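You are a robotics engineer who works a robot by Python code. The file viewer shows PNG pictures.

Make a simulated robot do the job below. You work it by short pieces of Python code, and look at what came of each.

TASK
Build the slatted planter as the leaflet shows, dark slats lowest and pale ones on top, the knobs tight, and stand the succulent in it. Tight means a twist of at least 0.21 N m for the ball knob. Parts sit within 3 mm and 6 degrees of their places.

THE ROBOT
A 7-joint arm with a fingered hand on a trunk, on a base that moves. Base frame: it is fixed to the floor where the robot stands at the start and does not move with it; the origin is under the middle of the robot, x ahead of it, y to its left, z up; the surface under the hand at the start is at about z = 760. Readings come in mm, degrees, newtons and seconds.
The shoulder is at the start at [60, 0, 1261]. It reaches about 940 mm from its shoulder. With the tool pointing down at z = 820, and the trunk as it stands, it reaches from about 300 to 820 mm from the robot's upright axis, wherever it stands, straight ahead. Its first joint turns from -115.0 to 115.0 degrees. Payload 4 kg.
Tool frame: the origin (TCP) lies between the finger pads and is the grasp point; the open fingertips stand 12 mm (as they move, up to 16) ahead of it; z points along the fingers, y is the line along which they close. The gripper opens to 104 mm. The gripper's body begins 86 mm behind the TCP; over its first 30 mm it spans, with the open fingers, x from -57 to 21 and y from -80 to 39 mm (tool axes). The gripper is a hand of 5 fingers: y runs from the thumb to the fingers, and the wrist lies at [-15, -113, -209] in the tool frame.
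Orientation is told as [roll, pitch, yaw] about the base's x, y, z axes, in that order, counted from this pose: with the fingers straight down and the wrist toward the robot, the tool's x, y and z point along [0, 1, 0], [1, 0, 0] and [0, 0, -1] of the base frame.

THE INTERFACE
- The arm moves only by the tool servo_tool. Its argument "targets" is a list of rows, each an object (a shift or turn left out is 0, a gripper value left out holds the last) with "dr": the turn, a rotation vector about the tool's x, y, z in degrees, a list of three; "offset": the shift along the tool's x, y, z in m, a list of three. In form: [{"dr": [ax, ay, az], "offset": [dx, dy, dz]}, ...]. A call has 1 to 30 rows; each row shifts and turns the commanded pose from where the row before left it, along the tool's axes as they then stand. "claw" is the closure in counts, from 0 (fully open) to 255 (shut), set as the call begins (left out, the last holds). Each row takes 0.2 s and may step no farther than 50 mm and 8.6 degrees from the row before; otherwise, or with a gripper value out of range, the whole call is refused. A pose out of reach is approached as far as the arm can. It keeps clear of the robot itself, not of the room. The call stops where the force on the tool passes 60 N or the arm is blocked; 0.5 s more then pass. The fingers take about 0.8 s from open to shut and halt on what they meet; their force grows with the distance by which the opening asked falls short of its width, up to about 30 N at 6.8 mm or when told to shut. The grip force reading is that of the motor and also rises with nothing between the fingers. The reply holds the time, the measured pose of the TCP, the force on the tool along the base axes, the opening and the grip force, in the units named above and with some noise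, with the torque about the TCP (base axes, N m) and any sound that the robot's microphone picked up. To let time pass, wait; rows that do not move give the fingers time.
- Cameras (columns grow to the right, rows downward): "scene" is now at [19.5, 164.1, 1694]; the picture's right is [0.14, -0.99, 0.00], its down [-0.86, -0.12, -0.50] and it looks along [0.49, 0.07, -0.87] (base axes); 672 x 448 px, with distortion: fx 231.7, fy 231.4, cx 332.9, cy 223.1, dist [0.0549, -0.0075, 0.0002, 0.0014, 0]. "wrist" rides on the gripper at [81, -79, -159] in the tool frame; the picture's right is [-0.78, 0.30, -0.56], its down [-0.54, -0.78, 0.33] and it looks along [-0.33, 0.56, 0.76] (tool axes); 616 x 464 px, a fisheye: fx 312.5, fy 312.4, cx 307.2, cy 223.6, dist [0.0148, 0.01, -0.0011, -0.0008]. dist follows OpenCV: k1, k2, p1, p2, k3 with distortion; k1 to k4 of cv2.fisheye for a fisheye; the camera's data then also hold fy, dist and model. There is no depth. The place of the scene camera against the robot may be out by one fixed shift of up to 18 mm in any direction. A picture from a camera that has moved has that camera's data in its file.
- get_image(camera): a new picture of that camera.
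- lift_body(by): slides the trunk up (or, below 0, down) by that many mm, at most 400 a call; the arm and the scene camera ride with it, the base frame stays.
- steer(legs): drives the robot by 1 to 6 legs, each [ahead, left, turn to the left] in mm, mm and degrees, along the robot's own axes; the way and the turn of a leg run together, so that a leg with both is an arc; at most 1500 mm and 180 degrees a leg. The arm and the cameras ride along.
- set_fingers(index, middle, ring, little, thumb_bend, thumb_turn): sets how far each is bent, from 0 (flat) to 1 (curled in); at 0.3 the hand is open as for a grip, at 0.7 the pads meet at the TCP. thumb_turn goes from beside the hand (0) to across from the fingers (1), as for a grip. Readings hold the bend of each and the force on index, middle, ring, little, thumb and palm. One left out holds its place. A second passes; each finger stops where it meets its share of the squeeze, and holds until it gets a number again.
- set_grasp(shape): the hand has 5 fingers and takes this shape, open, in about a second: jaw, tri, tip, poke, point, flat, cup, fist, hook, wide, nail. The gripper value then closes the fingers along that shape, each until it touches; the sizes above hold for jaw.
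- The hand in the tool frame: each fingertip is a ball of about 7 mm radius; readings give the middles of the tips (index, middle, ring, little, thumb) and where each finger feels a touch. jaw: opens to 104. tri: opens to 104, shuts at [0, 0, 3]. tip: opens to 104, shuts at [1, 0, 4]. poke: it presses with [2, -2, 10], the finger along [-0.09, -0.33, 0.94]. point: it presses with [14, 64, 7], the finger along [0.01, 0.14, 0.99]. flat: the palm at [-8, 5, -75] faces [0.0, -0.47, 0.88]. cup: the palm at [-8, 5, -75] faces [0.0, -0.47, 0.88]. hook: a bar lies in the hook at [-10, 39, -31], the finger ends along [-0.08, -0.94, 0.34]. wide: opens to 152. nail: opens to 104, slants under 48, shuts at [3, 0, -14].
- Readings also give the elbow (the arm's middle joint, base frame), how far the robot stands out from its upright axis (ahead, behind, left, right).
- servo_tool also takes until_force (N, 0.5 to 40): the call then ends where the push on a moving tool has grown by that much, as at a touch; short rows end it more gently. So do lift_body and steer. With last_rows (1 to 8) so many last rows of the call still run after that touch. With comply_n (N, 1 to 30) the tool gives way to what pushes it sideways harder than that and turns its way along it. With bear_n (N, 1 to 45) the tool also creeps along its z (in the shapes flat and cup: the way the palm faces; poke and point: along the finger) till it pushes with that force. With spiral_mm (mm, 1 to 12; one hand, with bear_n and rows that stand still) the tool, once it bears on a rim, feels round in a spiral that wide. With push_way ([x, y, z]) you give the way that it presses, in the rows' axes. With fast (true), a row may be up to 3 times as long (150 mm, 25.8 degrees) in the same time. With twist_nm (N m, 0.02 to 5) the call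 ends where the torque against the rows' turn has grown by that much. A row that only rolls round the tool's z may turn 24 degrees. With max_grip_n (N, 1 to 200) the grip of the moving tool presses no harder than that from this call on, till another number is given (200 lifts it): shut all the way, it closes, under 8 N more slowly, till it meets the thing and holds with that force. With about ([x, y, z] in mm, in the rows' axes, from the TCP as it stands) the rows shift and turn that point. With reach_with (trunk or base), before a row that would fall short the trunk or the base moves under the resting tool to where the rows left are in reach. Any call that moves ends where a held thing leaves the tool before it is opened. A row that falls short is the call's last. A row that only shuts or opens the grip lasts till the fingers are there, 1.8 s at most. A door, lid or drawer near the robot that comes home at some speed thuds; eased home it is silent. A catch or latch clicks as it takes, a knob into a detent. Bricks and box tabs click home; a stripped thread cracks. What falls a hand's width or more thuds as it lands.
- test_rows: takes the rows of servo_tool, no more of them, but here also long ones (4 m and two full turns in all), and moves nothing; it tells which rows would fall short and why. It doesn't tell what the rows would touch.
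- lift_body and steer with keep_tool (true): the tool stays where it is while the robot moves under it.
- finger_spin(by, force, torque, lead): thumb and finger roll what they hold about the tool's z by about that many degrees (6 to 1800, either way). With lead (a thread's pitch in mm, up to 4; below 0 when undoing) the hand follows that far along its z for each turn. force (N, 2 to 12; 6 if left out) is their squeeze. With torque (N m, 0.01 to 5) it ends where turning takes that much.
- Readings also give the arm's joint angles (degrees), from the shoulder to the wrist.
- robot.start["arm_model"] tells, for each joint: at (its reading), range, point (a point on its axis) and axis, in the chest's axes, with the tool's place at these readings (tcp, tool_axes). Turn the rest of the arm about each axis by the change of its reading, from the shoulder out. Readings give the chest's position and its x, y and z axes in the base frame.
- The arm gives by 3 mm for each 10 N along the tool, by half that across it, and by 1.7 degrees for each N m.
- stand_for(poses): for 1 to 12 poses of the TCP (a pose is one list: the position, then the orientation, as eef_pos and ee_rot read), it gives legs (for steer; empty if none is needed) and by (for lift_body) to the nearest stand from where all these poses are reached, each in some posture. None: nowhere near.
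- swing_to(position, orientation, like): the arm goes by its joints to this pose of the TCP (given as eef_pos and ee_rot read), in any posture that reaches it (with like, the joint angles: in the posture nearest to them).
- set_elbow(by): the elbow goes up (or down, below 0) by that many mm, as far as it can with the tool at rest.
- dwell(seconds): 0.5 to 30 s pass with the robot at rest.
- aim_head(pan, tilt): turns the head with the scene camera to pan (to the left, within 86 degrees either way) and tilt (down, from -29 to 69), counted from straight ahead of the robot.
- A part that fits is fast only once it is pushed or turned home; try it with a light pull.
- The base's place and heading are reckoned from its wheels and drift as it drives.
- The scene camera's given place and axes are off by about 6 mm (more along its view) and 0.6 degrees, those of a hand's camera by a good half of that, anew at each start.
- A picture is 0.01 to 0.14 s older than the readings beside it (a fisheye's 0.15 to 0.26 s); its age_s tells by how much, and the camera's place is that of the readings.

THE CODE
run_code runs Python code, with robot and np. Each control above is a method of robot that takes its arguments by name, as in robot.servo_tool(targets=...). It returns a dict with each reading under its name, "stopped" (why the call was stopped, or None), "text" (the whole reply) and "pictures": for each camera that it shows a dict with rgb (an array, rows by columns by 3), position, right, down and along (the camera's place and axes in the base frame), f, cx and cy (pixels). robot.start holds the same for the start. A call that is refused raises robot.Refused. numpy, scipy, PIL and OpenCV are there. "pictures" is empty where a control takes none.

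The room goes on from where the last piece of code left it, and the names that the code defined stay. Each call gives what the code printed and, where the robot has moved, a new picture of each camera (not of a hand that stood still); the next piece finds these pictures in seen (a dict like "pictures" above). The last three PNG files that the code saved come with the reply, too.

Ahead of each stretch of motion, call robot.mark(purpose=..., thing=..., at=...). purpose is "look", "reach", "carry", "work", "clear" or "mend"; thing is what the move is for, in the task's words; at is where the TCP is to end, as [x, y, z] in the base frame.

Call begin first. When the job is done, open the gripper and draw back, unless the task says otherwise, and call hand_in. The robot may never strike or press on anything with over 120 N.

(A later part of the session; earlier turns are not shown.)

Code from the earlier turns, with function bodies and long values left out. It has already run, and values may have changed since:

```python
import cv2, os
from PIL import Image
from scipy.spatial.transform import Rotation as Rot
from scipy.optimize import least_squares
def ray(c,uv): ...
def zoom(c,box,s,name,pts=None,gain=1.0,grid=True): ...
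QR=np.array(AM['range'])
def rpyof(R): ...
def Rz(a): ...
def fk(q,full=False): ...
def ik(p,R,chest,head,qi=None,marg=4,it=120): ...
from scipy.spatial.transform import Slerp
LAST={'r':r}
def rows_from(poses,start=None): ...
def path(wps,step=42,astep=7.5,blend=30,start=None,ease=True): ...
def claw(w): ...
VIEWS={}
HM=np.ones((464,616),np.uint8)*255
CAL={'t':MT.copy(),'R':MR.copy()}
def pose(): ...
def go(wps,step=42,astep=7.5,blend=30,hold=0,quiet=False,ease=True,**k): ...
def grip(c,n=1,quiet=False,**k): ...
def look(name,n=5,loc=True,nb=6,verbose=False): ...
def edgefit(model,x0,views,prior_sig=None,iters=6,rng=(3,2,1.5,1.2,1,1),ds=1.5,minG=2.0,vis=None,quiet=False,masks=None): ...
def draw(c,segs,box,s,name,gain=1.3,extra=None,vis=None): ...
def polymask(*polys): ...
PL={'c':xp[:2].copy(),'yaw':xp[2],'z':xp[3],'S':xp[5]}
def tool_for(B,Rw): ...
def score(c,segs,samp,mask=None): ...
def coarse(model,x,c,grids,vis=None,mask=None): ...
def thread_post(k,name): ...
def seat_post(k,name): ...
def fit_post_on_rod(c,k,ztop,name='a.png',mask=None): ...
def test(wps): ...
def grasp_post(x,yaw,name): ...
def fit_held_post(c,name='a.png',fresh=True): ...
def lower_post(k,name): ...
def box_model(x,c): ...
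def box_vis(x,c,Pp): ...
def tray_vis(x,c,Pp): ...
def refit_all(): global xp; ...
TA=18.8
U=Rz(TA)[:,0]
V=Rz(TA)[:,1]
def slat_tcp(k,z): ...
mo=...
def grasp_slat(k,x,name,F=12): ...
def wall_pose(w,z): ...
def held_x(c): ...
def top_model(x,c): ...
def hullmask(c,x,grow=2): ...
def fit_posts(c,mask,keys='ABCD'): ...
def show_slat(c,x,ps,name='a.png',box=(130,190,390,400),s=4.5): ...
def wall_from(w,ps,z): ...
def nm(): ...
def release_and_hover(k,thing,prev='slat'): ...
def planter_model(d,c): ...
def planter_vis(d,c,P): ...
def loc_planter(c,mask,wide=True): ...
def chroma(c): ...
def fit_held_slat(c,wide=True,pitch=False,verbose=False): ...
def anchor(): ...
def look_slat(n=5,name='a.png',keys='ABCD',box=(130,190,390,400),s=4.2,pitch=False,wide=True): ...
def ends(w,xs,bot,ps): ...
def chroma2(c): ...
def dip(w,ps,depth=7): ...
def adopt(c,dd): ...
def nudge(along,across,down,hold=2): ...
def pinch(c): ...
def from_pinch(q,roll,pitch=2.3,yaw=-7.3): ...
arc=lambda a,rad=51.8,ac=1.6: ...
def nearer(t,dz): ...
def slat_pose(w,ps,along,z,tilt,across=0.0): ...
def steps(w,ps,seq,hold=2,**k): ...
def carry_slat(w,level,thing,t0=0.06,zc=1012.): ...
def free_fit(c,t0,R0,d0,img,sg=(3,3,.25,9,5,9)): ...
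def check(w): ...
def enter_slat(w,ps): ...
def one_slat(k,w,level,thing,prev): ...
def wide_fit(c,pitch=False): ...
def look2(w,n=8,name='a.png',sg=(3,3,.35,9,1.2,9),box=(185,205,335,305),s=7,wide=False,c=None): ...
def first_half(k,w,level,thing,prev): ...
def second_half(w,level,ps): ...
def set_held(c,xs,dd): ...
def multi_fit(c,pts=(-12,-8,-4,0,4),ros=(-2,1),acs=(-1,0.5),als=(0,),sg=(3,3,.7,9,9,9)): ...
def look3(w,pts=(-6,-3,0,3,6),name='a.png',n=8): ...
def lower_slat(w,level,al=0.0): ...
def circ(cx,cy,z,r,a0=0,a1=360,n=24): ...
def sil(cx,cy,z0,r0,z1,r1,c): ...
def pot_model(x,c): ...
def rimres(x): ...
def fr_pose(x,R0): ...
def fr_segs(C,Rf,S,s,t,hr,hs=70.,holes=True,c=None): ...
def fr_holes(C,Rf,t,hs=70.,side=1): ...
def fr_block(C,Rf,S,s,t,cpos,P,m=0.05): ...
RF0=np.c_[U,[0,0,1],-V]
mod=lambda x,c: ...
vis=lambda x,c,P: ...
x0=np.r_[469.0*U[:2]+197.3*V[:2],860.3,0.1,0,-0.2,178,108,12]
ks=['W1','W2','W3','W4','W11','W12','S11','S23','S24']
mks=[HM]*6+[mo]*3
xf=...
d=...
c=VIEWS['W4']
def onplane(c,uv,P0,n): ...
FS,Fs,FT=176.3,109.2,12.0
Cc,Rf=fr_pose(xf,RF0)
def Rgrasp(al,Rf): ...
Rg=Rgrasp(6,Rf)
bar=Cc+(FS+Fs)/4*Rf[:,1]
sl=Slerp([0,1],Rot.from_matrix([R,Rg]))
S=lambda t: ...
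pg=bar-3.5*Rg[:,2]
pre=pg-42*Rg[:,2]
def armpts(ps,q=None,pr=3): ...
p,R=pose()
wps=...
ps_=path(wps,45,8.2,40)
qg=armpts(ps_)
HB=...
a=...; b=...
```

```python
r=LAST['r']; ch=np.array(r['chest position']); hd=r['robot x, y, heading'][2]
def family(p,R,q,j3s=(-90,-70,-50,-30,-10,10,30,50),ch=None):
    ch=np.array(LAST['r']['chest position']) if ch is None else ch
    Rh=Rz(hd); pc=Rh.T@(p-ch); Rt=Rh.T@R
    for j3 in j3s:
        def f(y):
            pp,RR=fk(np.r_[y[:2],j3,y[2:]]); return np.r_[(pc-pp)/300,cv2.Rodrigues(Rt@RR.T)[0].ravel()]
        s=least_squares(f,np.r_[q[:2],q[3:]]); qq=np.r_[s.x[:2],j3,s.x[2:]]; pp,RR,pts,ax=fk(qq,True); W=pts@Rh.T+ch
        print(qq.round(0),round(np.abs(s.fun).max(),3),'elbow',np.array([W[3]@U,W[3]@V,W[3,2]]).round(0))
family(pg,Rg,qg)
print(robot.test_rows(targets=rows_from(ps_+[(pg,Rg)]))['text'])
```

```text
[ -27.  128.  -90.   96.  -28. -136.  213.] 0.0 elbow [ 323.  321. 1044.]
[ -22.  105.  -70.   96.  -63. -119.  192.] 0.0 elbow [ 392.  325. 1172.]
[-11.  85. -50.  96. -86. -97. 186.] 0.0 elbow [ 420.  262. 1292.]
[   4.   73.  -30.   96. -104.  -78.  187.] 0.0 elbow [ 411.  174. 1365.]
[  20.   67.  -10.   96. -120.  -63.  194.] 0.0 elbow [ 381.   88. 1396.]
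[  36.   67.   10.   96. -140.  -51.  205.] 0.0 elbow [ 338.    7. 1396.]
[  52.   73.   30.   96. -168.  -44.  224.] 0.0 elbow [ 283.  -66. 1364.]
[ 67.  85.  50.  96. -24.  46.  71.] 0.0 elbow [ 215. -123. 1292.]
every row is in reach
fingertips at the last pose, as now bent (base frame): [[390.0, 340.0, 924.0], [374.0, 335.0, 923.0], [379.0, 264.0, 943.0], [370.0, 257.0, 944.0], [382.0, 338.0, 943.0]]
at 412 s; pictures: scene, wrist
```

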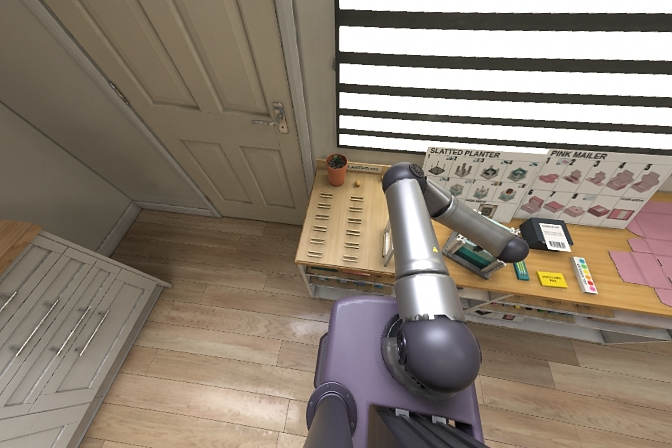

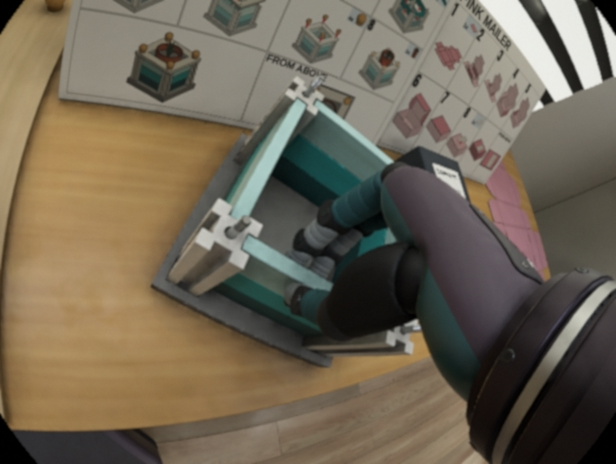

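```python
def Rmix(yaw,t): return Rz(yaw-(TA-90))@Rgrasp(90-84*t,Rf)
print(rpyof(Rmix(-40,0)))
p,R=pose()
def P3(u,v,z): return np.r_[u*U[:2]+v*V[:2],z]
wps=[(np.r_[p[:2],945],R),(P3(465,-70,990),Rmix(-45,0.0)),(P3(468,10,995),Rmix(-71,0.15)),(P3(470,110,960),Rmix(-71.2,0.8)),(pre,Rg)]
ps_=path(wps,45,8.2,40); print(len(ps_)); qg=armpts(ps_,pr=2)
def clear_planter(ps_):
  for a,b in ps_:
    Pw=a+HB@b.T; l=(Pw[:,:2]-PL['c'])@Rz(PL['yaw'])[:2,:2]; ins=np.abs(l).max(1)<100
    print(round(a[2]),Pw[ins,2].min().round(0) if ins.any() else '-',(Pw@V).max().round(0),end=' | ')
clear_planter(ps_)
print(); family(pg,Rg,np.array([4,73,-30,96,76,78,7.]),j3s=(-60,-45,-30,-15,0,15))
```

```text
[  0.01   0.07 -40.13]
20
0 tcp uvz [ 463. -110.  908.] q [ -6.  87. -62. 108. -43. -59.  87.] err 0.0 0.0 elbow [ 426.  233. 1277.] j6 [ 358.  -71. 1118.]
2 tcp uvz [ 463. -101.  955.] q [ -8.  75. -61. 112. -50. -48.  92.] err 0.0 0.0 elbow [ 412.  245. 1352.] j6 [ 365.  -47. 1166.]
4 tcp uvz [464. -82. 976.] q [-11.  63. -54. 115. -52. -26. 101.] err 0.0 0.0 elbow [ 383.  258. 1422.] j6 [ 385.   -1. 1186.]
6 tcp uvz [466. -55. 991.] q [ -5.  49. -37. 115. -49.  -0. 102.] err 0.0 0.0 elbow [ 339.  221. 1493.] j6 [ 412.   37. 1205.]
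8 tcp uvz [467. -11. 994.] q [  2.  43. -22. 112. -34.  18.  98.] err 0.0 0.0 elbow [ 314.  191. 1519.] j6 [ 441.   64. 1218.]
10 tcp uvz [468.  25. 990.] q [ 12.  41. -11. 110. -19.  26.  87.] err 0.0 0.0 elbow [ 301.  152. 1526.] j6 [ 453.   57. 1226.]
12 tcp uvz [469.  54. 980.] q [ 29.  43.   5. 107.  -7.  30.  70.] err 0.0 0.0 elbow [ 287.   82. 1517.] j6 [ 454.   20. 1215.]
14 tcp uvz [469.  82. 970.] q [ 42.  50.  16. 103.   2.  37.  58.] err 0.0 0.0 elbow [ 277.   20. 1487.] j6 [ 454.  -13. 1187.]
16 tcp uvz [470. 113. 958.] q [50. 59. 23. 98.  8. 44. 49.] err 0.0 0.0 elbow [ 272.  -31. 1440.] j6 [ 455.  -39. 1142.]
18 tcp uvz [470. 145. 940.] q [53. 69. 26. 93. 13. 49. 42.] err 0.0 0.0 elbow [ 276.  -63. 1384.] j6 [ 454.  -45. 1084.]
19 tcp uvz [470. 152. 936.] q [53. 72. 26. 92. 14. 51. 41.] err 0.0 0.0 elbow [ 277.  -67. 1372.] j6 [ 454.  -45. 1071.]
908 895.0 12.0 | 939 926.0 14.0 | 955 943.0 23.0 | 966 954.0 33.0 | 976 965.0 51.0 | 986 975.0 71.0 | 991 977.0 85.0 | 992 977.0 96.0 | 994 976.0 105.0 | 993 973.0 108.0 | 990 1008.0 91.0 | 985 1053.0 81.0 | 980 1036.0 93.0 | 975 1018.0 104.0 | 970 1166.0 114.0 | 965 1140.0 124.0 | 958 1109.0 134.0 | 948 1072.0 147.0 | 940 1044.0 157.0 | 936 1029.0 161.0 | 
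[-17.  94. -60.  96. 104. 107.   7.] 0.0 elbow [ 412.  299. 1238.]
[ -7.  81. -45.  96.  89.  91.   6.] 0.0 elbow [ 421.  241. 1315.]
[  4.  73. -30.  96.  76.  78.   7.] 0.0 elbow [ 411.  174. 1365.]
[ 16.  68. -15.  96.  64.  66.  12.] 0.0 elbow [ 390.  109. 1392.]
[28. 67.  0. 96. 50. 57. 19.] 0.0 elbow [ 361.   46. 1400.]
[40. 68. 15. 96. 34. 49. 29.] 0.0 elbow [ 325.  -12. 1391.]
at 412 s; pictures: none, as the robot has not moved
```

```python
p,R=pose()
robot.mark(purpose="clear",thing='pale slat',at=[p[0].round(1),p[1].round(1),935])
grip(claw(30),quiet=True)
go([(np.r_[p[:2],930],R)],quiet=True,step=35)
robot.mark(purpose="reach",thing='top frame',at=pg.round(1).tolist())
r=go([(P3(465,-70,990),Rmix(-45,0.0)),(P3(468,10,995),Rmix(-71,0.15)),(P3(470,110,960),Rmix(-71.2,0.8)),(pre,Rg)],step=45,astep=8.2,blend=40,claw=claw(56))
c=look('F1',n=6,loc=False)
mod=lambda x,c:fr_segs(*fr_pose(x,RF0),*x[6:9],3)
draw(c,mod(xf,c),(0,0,616,464),2,'a.png',gain=1.2,vis=lambda P:vis(xf,c,P),extra=fr_holes(*fr_pose(xf,RF0),xf[8],side=1))
```

```text
stopped: None | time_s 420.0 | eef_pos [396.7, 294.3, 936.5] | ee_rot [-2.4, 84.0, -73.9] | wrist_force [-0.8, -0.4, 0.0] | ft_torque [0.01, 0.01, 0.01] | width 55.4 | grasp_force 0.0 | finger forces [0.0, 0.0, 0.1, 0.0, 0.1, 0.0] | joint angles [57.9, 73.7, 33.0, 92.1, 5.0, 49.8, 48.2] | chest position [-46.5, 191.8, 1259.1]
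   + ["joints allow a turn about the tool's z of: [90.0, -80.0]"]
at 420 s; pictures: scene, wrist, a.png
```

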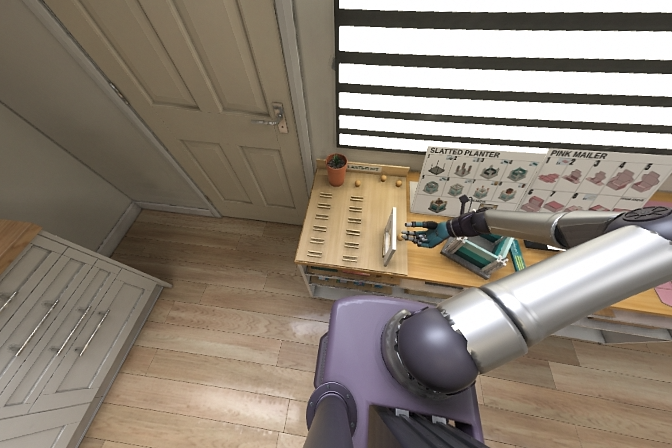

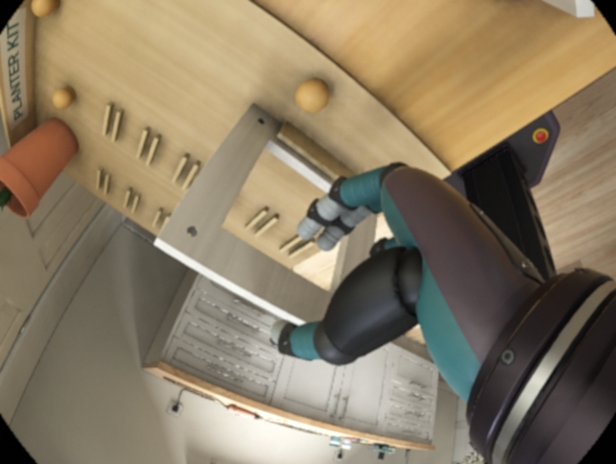

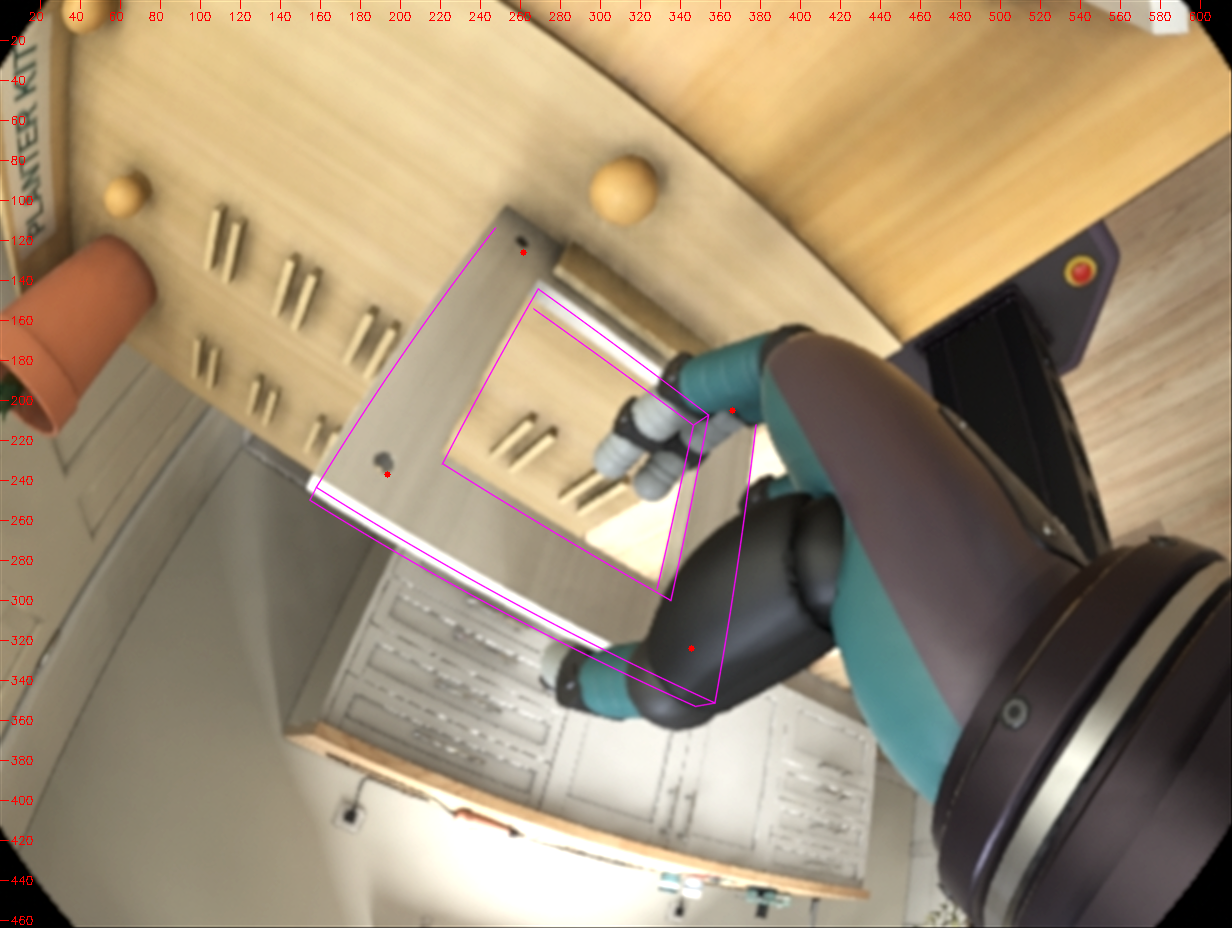

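```python
c=VIEWS['F1']
mh56=polymask([(292,222),(310,196),(328,190),(330,176),(385,160),(410,160),(470,200),(540,265),(616,265),(616,464),(465,464),(465,400),(440,380),(410,335),(345,368),(310,362),(268,350),(268,318),(310,318),(328,280),(368,252),(372,232),(345,240),(335,254),(305,250)]) if False else None
print(CAL)
x0=xf.copy(); x0[6:9]=[FS,Fs,FT]
x1=coarse(mod,x0,c,[(0,np.arange(-6,6.1,1.5)),(1,np.arange(-6,6.1,1.5)),(2,np.arange(-6,6.1,1.5))],vis,HM)
x1=edgefit(mod,x1,[c],prior_sig=[9,9,9,.5,.5,.5,.1,.1,.05],vis=vis,masks=[HM],iters=7,rng=(2.5,2.5,2,1.5,1.2,1,1))
d=x1[:3]-xf[:3]; print('shift uvz',d@U,d@V,d[2])
tips=c['tp']+np.array(c['r']['fingertips'])@c['tR'].T
draw(c,mod(x1,c),(140,90,400,370),4,'a.png',gain=1.1,vis=lambda P:vis(x1,c,P),extra=np.r_[fr_holes(*fr_pose(x1,RF0),12,side=1),tips])
```

```text
{'t': array([  81.38,  -80.85, -160.13]), 'R': array([[-0.78, -0.54, -0.33],
       [ 0.3 , -0.78,  0.56],
       [-0.56,  0.33,  0.76]])}
fit [386.14 332.65 860.7    1.03   0.37  -0.13 176.21 109.34  12.03] sd [0.13 0.32 0.27 0.13 0.06 0.14 0.09 0.09 0.05] n 445 mad 0.14
shift uvz 2.978125564319098 -6.620156246573623 0.7237327903462756
at 420 s; pictures: a.png
```

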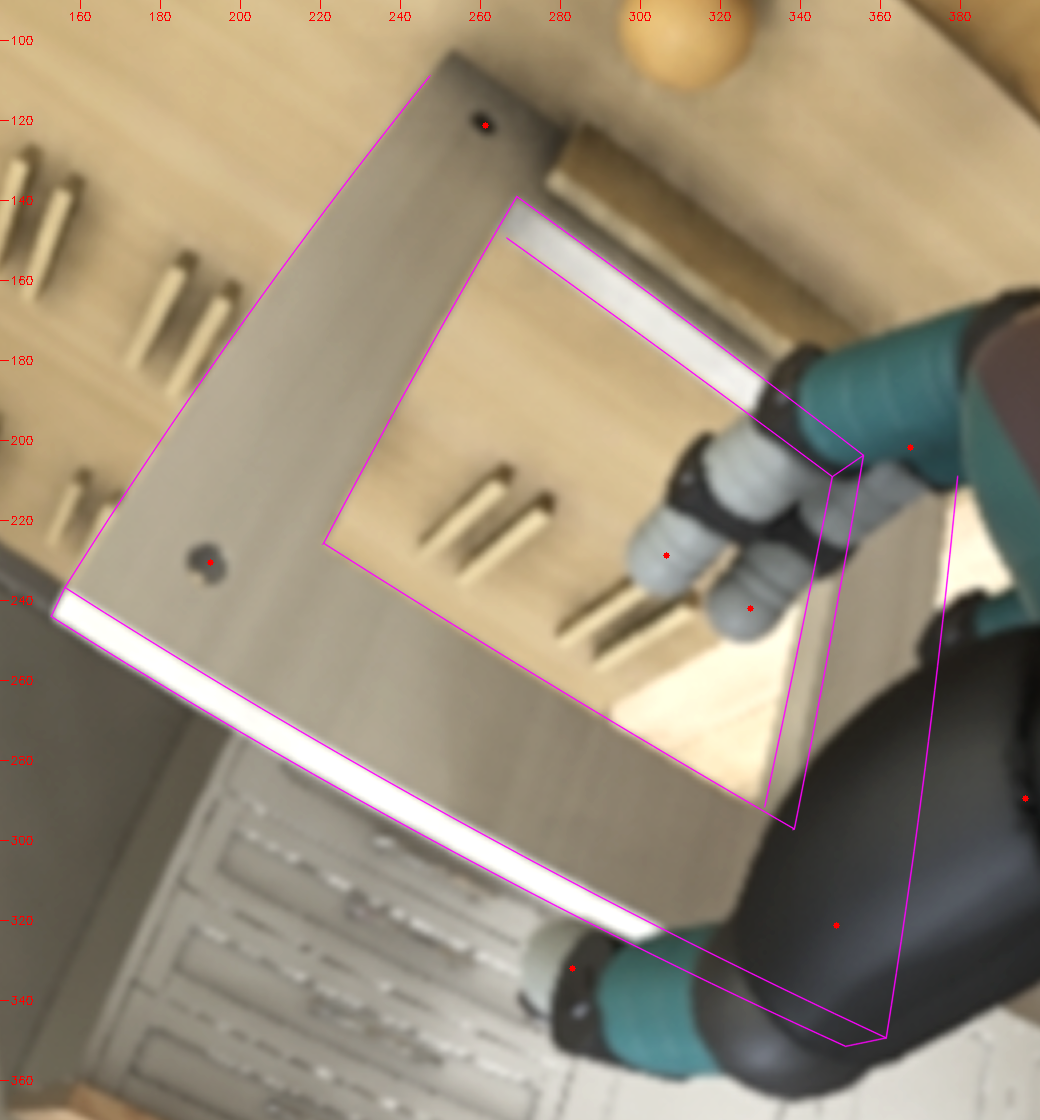

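```python
ECAM=np.array([-2.4,2.2,3.0])
def frame_target(x):
    C,Rf_=fr_pose(x,RF0); Rt=Rgrasp(5.5,Rf_); b=C+(FS+Fs)/4*Rf_[:,1]; return b-Rt@(np.array([0,0,3.5])-ECAM),Rt
tg,Rt=frame_target(x1); print(tg,pose()[0])
r=go([(tg,Rt)],step=14,hold=1,claw=claw(50))
c=look('F2',n=6,loc=False)
x2=coarse(mod,x1,c,[(0,np.arange(-3,3.1,1.5)),(1,np.arange(-3,3.1,1.5)),(2,np.arange(-3,3.1,1.5))],vis,HM)
x2=edgefit(mod,x2,[c],prior_sig=[9,9,9,.5,.5,.5,.1,.1,.05],vis=vis,masks=[HM],iters=7,rng=(2.5,2.5,2,1.5,1.2,1,1))
C,Rf_=fr_pose(x2,RF0); b=C+(FS+Fs)/4*Rf_[:,1]; print('bar in tool (true)',c['tR'].T@(b-c['tp'])+ECAM, 'normal',c['tR'].T@Rf_[:,2])
tips=c['tp']+(np.array(c['r']['fingertips'])-ECAM)@c['tR'].T
draw(c,mod(x2,c),(160,70,420,370),4,'a.png',gain=1.1,vis=lambda P:vis(x2,c,P),extra=np.r_[fr_holes(*fr_pose(x2,RF0),12,side=1),tips])
```

```text
[384.54 329.97 929.9 ] [396.6  294.38 936.64]
stopped: None | time_s 421.3 | eef_pos [385.0, 330.9, 930.2] | ee_rot [3.5, 85.7, -68.1] | wrist_force [-0.1, 0.0, 0.3] | ft_torque [0.03, -0.01, 0.02] | width 48.9 | grasp_force 0.1 | finger forces [0.0, 0.0, 0.1, 0.1, 0.1, 0.0] | joint angles [56.0, 75.6, 34.2, 94.6, 6.5, 45.4, 48.1] | chest position [-46.5, 191.9, 1259.1]
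   + ["joints allow a turn about the tool's z of: [90.0, -70.0]"]
fit [385.79 333.47 860.66   0.96   0.25  -0.11 176.12 109.46  12.05] sd [0.11 0.25 0.23 0.11 0.05 0.11 0.09 0.09 0.05] n 449 mad 0.11
bar in tool (true) [-0.94  0.65  3.43] normal [ 0.    0.09 -1.  ]
at 421 s; pictures: scene, wrist, a.png
```

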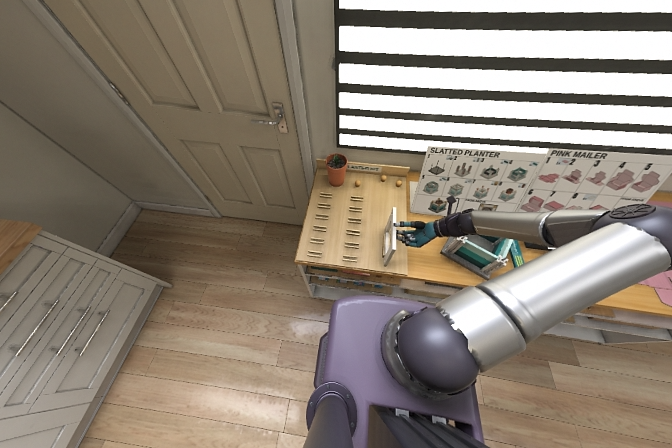

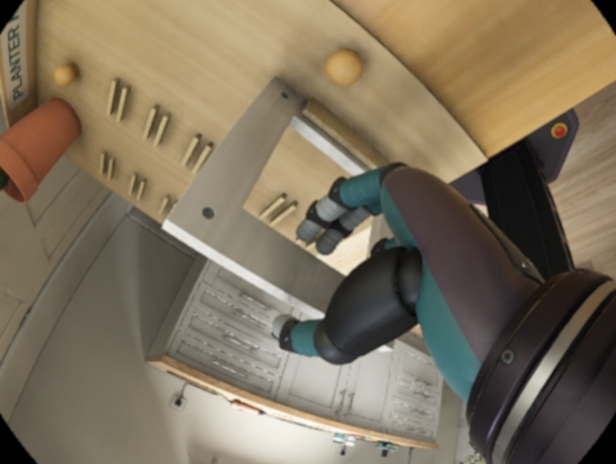

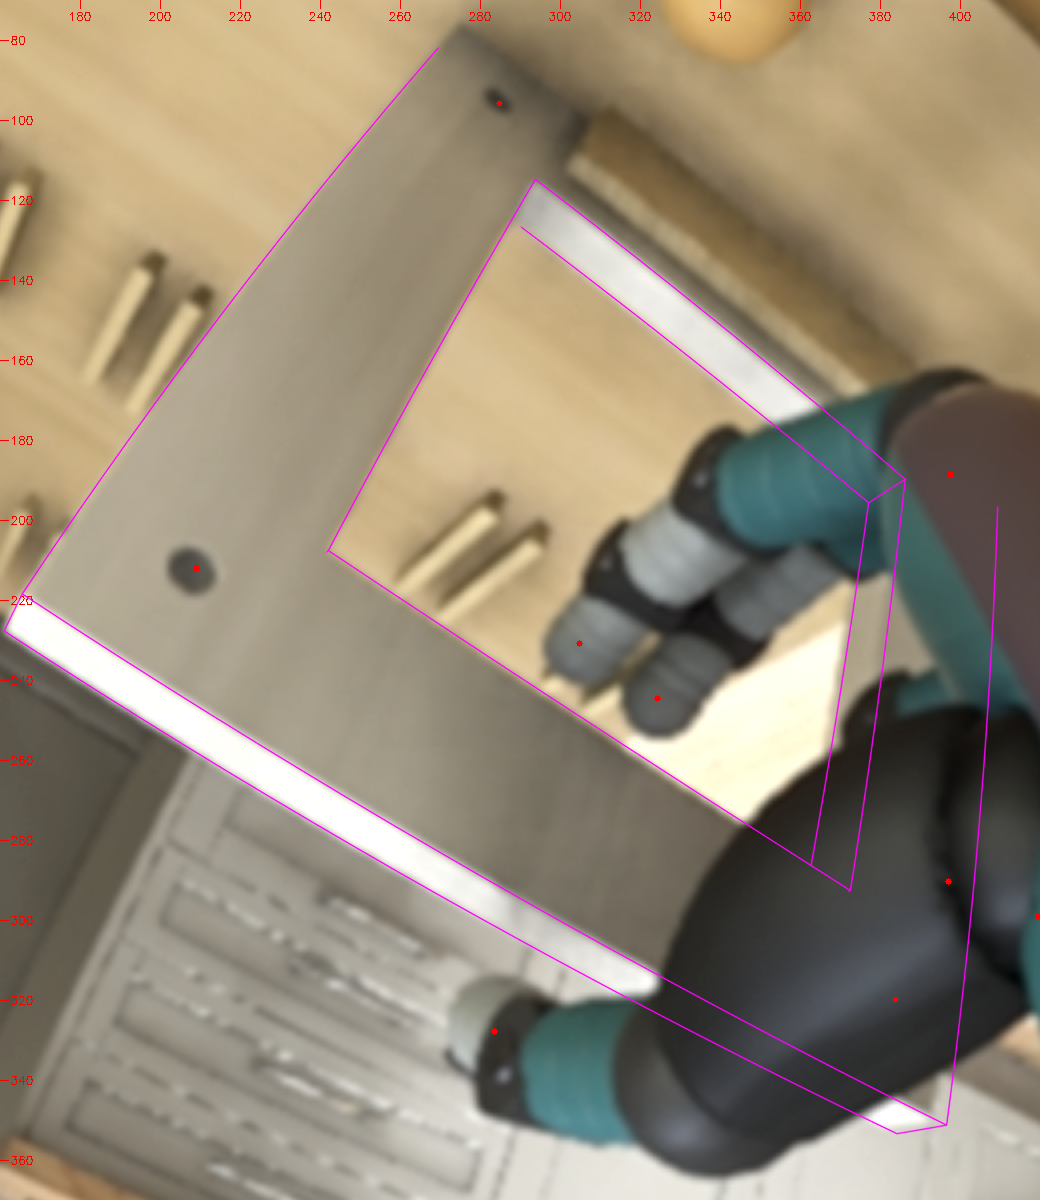

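```python
r=grip(255,n=2,max_grip_n=14); print(r['fingertips'])
c=look('F3',n=6,loc=False)
def fr_all(C,Rf_,S=FS,s=Fs,t=FT,hr=3.6,hs=70.,side=1):
    segs=fr_segs(C,Rf_,S,s,t,hr)
    a=np.radians(np.arange(0,361,45))
    for h in fr_holes(C,Rf_,t,hs,side):
        P=h+1.027*hr*np.c_[np.cos(a),np.sin(a),0*a]@Rf_.T; segs+=[(P[i],P[i+1]) for i in range(8)]
    return segs
mod2=lambda x,c:fr_all(*fr_pose(x,RF0),*x[6:11])
x3=edgefit(mod2,np.r_[x2,3.6,70],[c],prior_sig=[9,9,9,3,3,3,.5,.5,.05,.5,.5],vis=vis,masks=[HM],iters=7,rng=(3,2.5,2,1.5,1.2,1,1))
C,Rf_=fr_pose(x3,RF0); b=C+(FS+Fs)/4*Rf_[:,1]; print('bar in tool (true)',c['tR'].T@(b-c['tp'])+ECAM, 'axes in tool\n',c['tR'].T@Rf_)
draw(c,mod2(x3,c),(160,70,420,370),4,'a.png',gain=1.1,vis=lambda P:vis(x3,c,P))
```

```text
stopped: None | time_s 423.6 | eef_pos [385.1, 331.0, 930.1] | ee_rot [3.7, 85.6, -67.9] | wrist_force [-0.1, 0.2, 0.4] | ft_torque [0.03, -0.02, 0.04] | width 29.9 | grasp_force 14.0 | finger forces [6.9, 5.3, 0.1, 0.0, 11.8, 0.0] | joint angles [56.0, 75.6, 34.2, 94.6, 6.5, 45.4, 48.0] | chest position [-46.4, 191.9, 1259.1]
   + ['mean force: [0.05, -0.15, -0.05]', 'touch: [[9.6, 18.8, 3.7], [-8.5, 17.8, 3.2], -, -, [0.0, -15.8, 3.0]]', "joints allow a turn about the tool's z of: [90.0, -70.0]"]
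[[9.0, 22.6, 4.0], [-8.9, 23.3, 4.2], [-25.3, -6.7, -62.6], [-35.8, -8.2, -67.6], [-0.1, -21.3, 2.3]]
fit [386.33 331.77 861.76   0.92   0.27   0.05 175.82 109.67  12.04   3.57  70.58] sd [0.28 0.37 0.42 0.14 0.06 0.1  0.39 0.28 0.05 0.07 0.18] n 474 mad 0.09
bar in tool (true) [-1.04 -0.38  1.59] axes in tool
 [[ 1.    0.    0.01]
 [ 0.   -1.    0.09]
 [ 0.01 -0.09 -1.  ]]
at 424 s; pictures: scene, wrist, a.png
```

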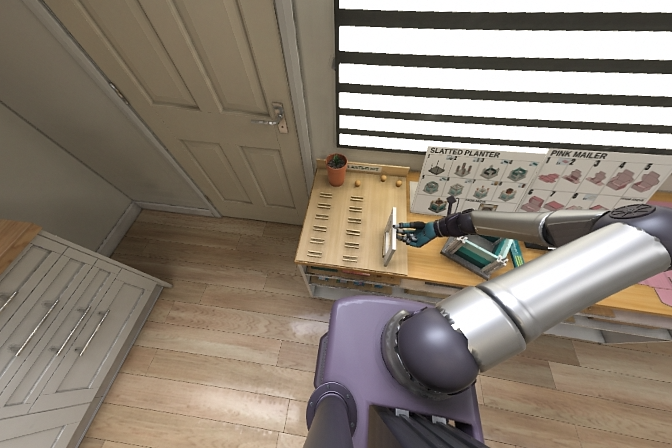

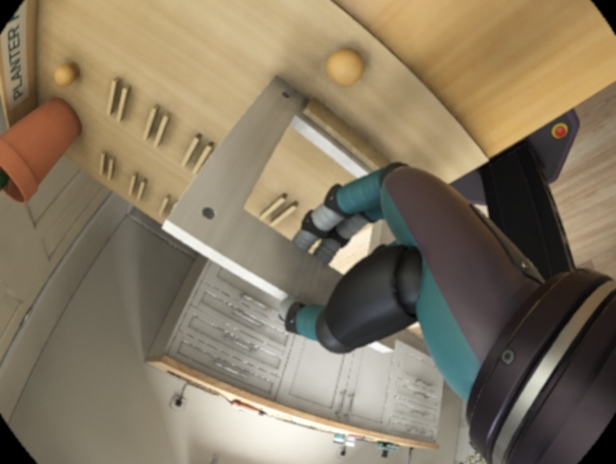

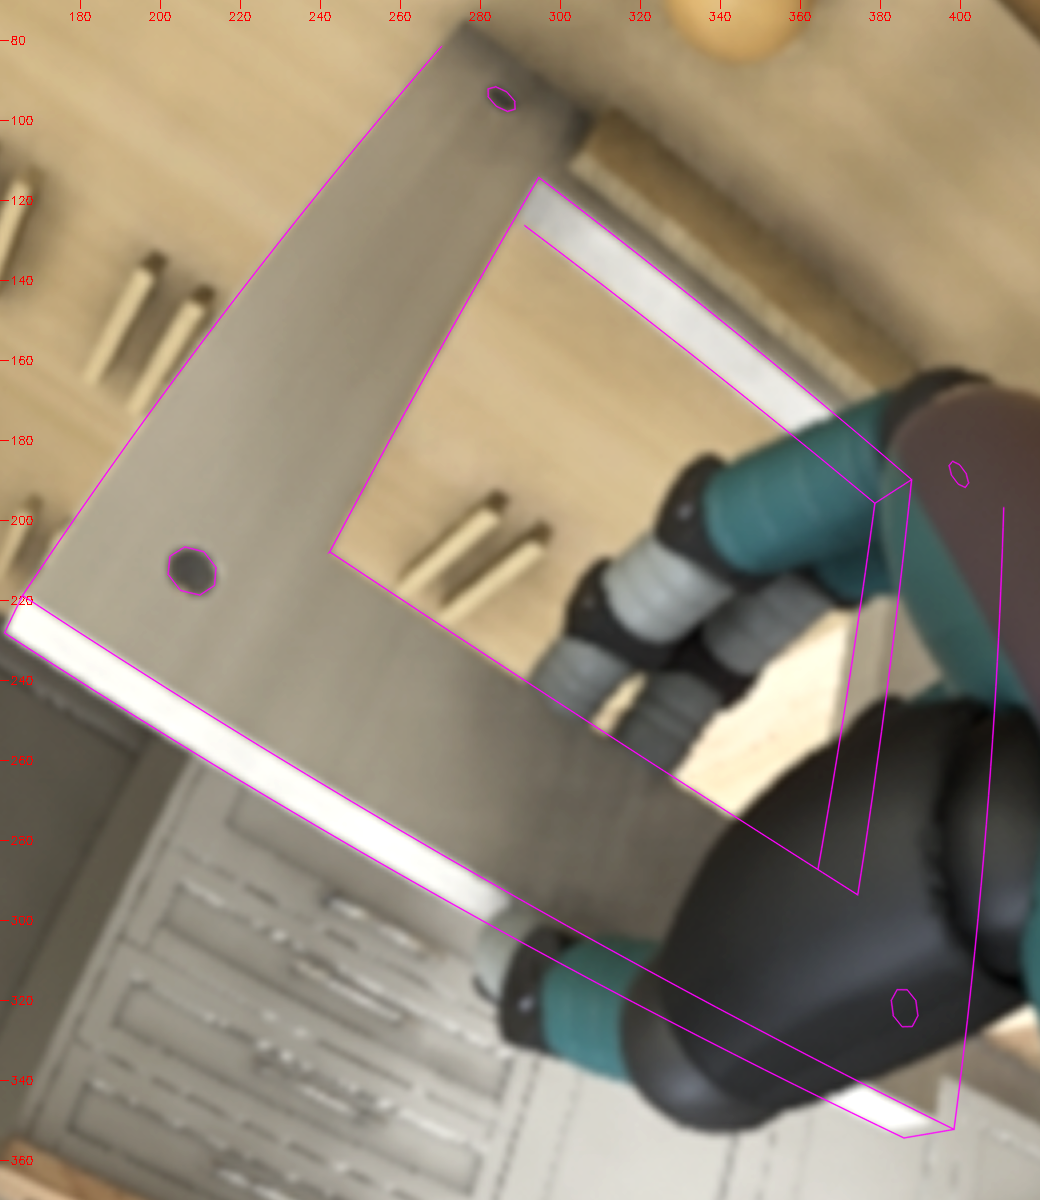

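```python
mfr=polymask([(284,238),(298,205),(322,192),(328,180),(385,158),(410,158),(470,200),(540,262),(616,262),(616,464),(465,464),(465,400),(440,380),(412,332),(385,347),(350,358),(320,352),(308,342),(282,334),(275,305),(288,290),(318,300),(328,275),(350,255),(366,244),(364,224),(352,236),(338,262),(325,268)])
mod2=lambda x,c:fr_all(*fr_pose(x,RF0),*x[6:11])
x3=edgefit(mod2,np.r_[x2,3.6,70],[c],prior_sig=[9,9,9,3,3,3,2,2,.05,.5,.01],vis=vis,masks=[mfr],iters=8,rng=(3,3,2.5,2,1.5,1.2,1,1))
C,Rf_=fr_pose(x3,RF0); FH={'C':c['tR'].T@(C-c['tp']),'R':c['tR'].T@Rf_}; print(FH)
draw(c,mod2(x3,c),(160,70,420,370),4,'a.png',gain=1.1,vis=lambda P:vis(x3,c,P))
def tool_frame(Cw,Rw): R=Rw@FH['R'].T; return (np.array(Cw,float)-R@FH['C'],R)
RW=Rz(PL['yaw'])
hov=tool_frame(np.r_[PL['c'],956]+[4,-1,0],RW); print(hov[0],rpyof(hov[1]))
p,R=pose(); sl=Slerp([0,1],Rot.from_matrix([R,hov[1]])); S=lambda t:sl(t).as_matrix()
up=(p+[0,0,50],R)
wps=[(P3(478,175,1030),S(0.25)),(P3(500,80,1035),S(0.75)),(P3(535,-60,995),S(0.97)),hov]
ps_=path(wps,36,6.5,45,start=up); print(len(ps_)); armpts(ps_)
FP=np.array([[x,y,-6] for x in(-88,0,88) for y in (-88,-44,0,44,88)])
for a,b in ps_:
    Pw=a+(FH['C']+FP@FH['R'].T)@b.T; l=(Pw[:,:2]-PL['c'])@RW[:2,:2]; ins=np.abs(l).max(1)<105
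    print(Pw[:,2].min().round(0),Pw[ins,2].min().round(0) if ins.any() else '-',(Pw@U).max().round(0),end=' | ')
```

```text
fit [387.19 331.18 862.7    0.77   0.2    0.03 174.47 108.72  12.04   3.56  70.  ] sd [0.18 0.34 0.35 0.13 0.06 0.09 0.2  0.14 0.05 0.07 0.01] n 505 mad 0.08
{'C': array([ 1.7 , 67.62,  4.25]), 'R': array([[ 1.  ,  0.  ,  0.01],
       [ 0.  , -1.  ,  0.09],
       [ 0.01, -0.09, -1.  ]])}
[549.32  85.16 954.2 ] [  0.32  -5.11 -99.99]
19
0 tcp uvz [472. 188. 987.] q [ 56.  65.  35. 100.   9.  46.  52.] err 0.0 0.0 elbow [ 255.  -66. 1407.] j6 [ 455.   -5. 1126.]
3 tcp uvz [ 477.  176. 1022.] q [ 45.  47.  28. 106.   9.  43.  66.] err 0.0 0.0 elbow [ 257.   14. 1497.] j6 [ 460.   32. 1212.]
6 tcp uvz [ 485.  143. 1032.] q [ 29.  38.  14. 106.   3.  43.  83.] err 0.0 0.0 elbow [ 265.   90. 1535.] j6 [ 476.   64. 1257.]
9 tcp uvz [ 494.  106. 1034.] q [ 10.  37.  -4. 103.  -6.  46.  99.] err 0.0 0.0 elbow [ 283.  161. 1540.] j6 [ 499.   98. 1272.]
12 tcp uvz [ 508.   49. 1026.] q [ -7.  45. -24.  97.  -8.  50. 107.] err 0.0 0.0 elbow [ 320.  225. 1509.] j6 [ 532.  108. 1256.]
15 tcp uvz [532. -46. 998.] q [-10.  62. -40.  84.  -3.  51. 105.] err 0.0 0.0 elbow [ 379.  252. 1426.] j6 [ 574.   62. 1206.]
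18 tcp uvz [547. -96. 954.] q [ -9.  75. -47.  74.   6.  52. 102.] err 0.0 0.0 elbow [ 411.  248. 1349.] j6 [ 597.   27. 1152.]
830.0 - 562.0 | 840.0 - 564.0 | 854.0 - 567.0 | 868.0 - 569.0 | 879.0 - 572.0 | 887.0 - 575.0 | 896.0 - 578.0 | 907.0 - 580.0 | 919.0 - 583.0 | 933.0 - 586.0 | 948.0 948.0 588.0 | 961.0 961.0 592.0 | 968.0 968.0 598.0 | 972.0 972.0 606.0 | 976.0 976.0 613.0 | 980.0 980.0 621.0 | 971.0 971.0 628.0 | 957.0 957.0 633.0 | 950.0 950.0 636.0 |
at 424 s; pictures: a.png
```

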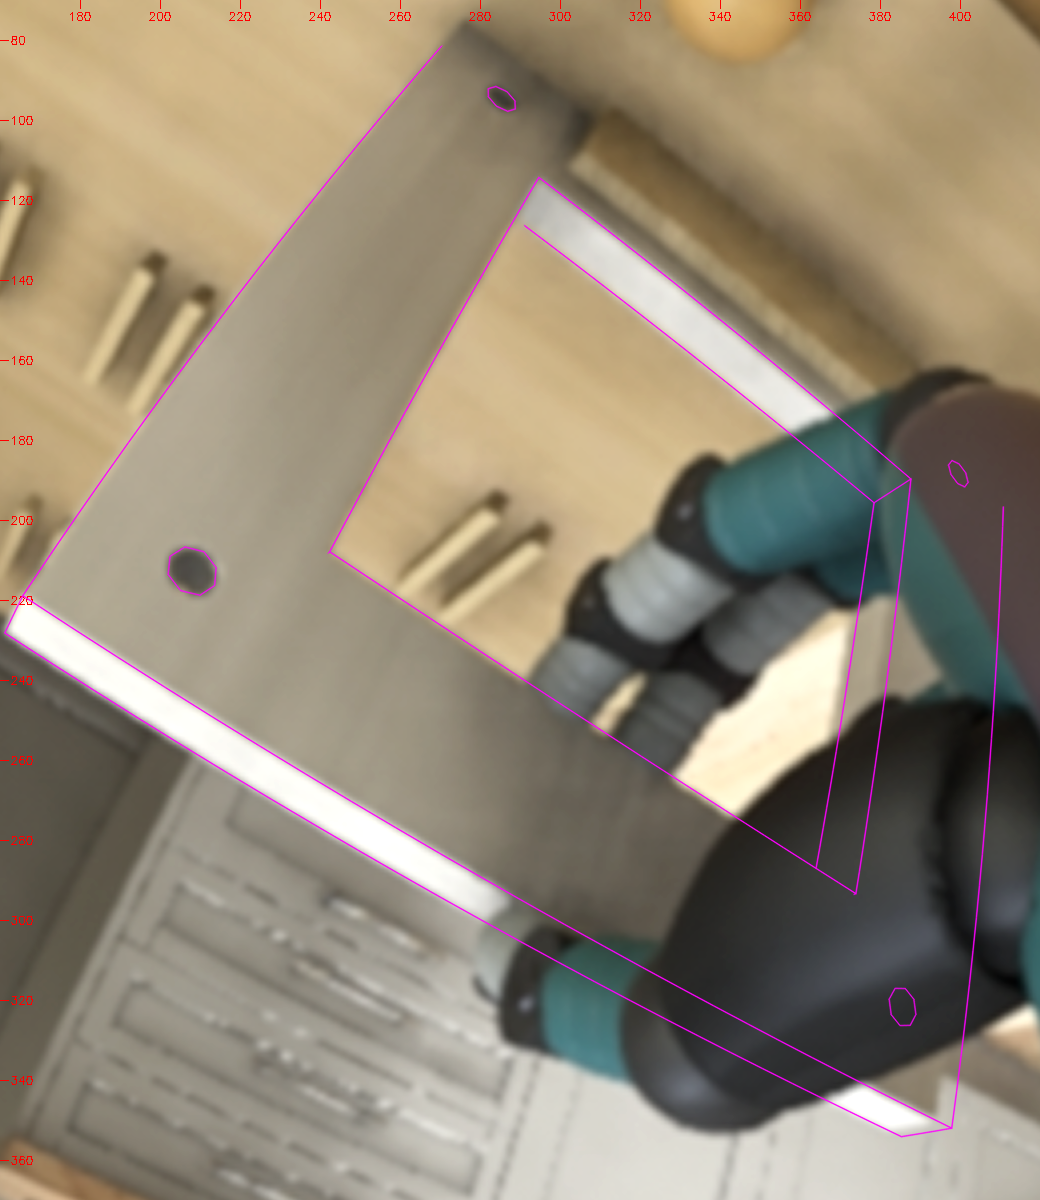

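```python
a=zoom(VIEWS['F3'],(325,190,405,290),7,None,gain=1.1); b=zoom(VIEWS['F2'],(325,190,405,290),7,None,gain=1.1)
Image.fromarray(np.hstack([a,b])).save('a.png')
zoom(VIEWS['F3'],(360,310,440,370),10,'b.png',gain=1.1)
```

```text
at 424 s; pictures: a.png, b.png
```

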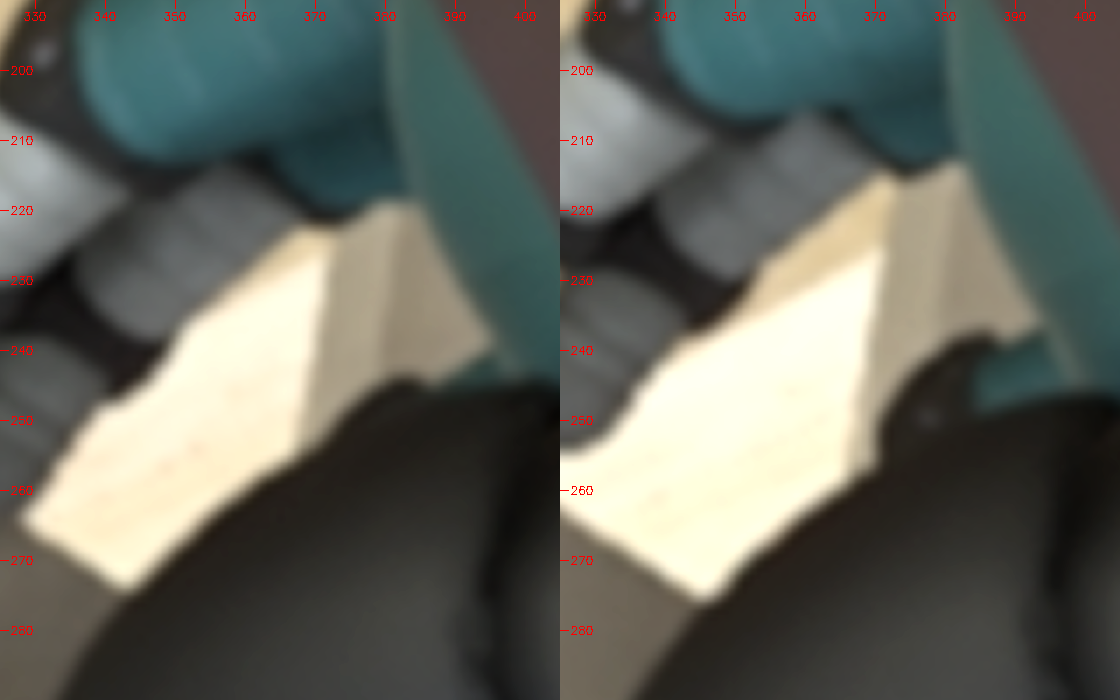

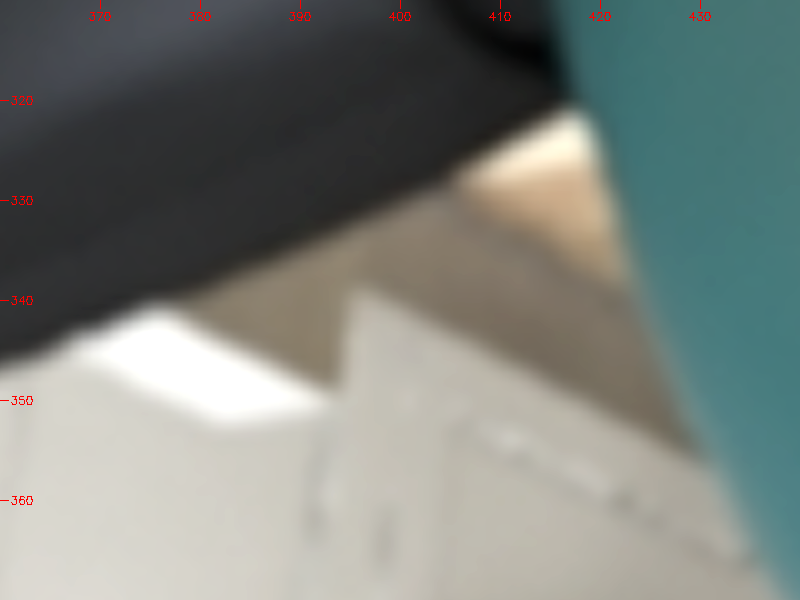

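```python
mfr=polymask([(286,238),(298,205),(322,192),(328,180),(385,158),(410,158),(470,200),(540,262),(616,262),(616,464),(465,464),(465,400),(438,380),(420,326),(370,346),(350,358),(320,352),(308,342),(282,334),(275,305),(288,290),(318,300),(328,275),(338,262),(325,268)])
cv2.fillPoly(mfr,[np.array([(333,263),(343,270),(366,253),(378,242),(390,237),(383,223),(372,225),(354,238),(343,251)],np.int32)],1)
c=VIEWS['F3']
x3=edgefit(mod2,np.r_[x2,3.6,70],[c],prior_sig=[9,9,9,3,3,3,2,2,.05,.5,.01],vis=vis,masks=[mfr],iters=10,rng=(4,4,3,3,2.5,2,1.5,1.2,1,1))
C,Rf_=fr_pose(x3,RF0); FH={'C':c['tR'].T@(C-c['tp']),'R':c['tR'].T@Rf_}; print(FH)
draw(c,mod2(x3,c),(160,70,420,370),4,'a.png',gain=1.1,vis=lambda P:vis(x3,c,P))
O=LAST['O'];e=LAST['e']
for s_ in np.unique(O[:,1]): m_=O[:,1]==s_; print(int(s_),m_.sum(),np.round(e[m_].mean(),2),end=' | ')
```

```text
fit [386.58 332.98 861.07   0.05  -0.17  -0.3  174.71 108.25  12.14   3.63  70.  ] sd [0.15 0.18 0.23 0.07 0.03 0.09 0.2  0.12 0.04 0.07 0.01] n 563 mad 0.15
{'C': array([ 1.69, 69.11,  6.26]), 'R': array([[ 1.  ,  0.  , -0.  ],
       [ 0.  , -1.  ,  0.08],
       [-0.  , -0.08, -1.  ]])}
0 94 -0.06 | 2 1 -0.83 | 3 94 -0.15 | 7 90 0.18 | 8 6 -0.69 | 11 7 0.04 | 12 71 -0.05 | 13 54 0.12 | 14 14 -0.36 | 15 33 0.09 | 17 50 0.03 | 18 19 -0.11 | 24 3 -0.11 | 25 3 0.19 | 26 3 0.22 | 27 2 -0.16 | 28 3 0.0 | 29 3 0.09 | 30 3 -0.08 | 31 2 -0.03 | 33 2 -0.27 | 34 2 -0.37 | 37 2 0.88 | 38 2 0.83 |
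at 424 s; pictures: a.png
```

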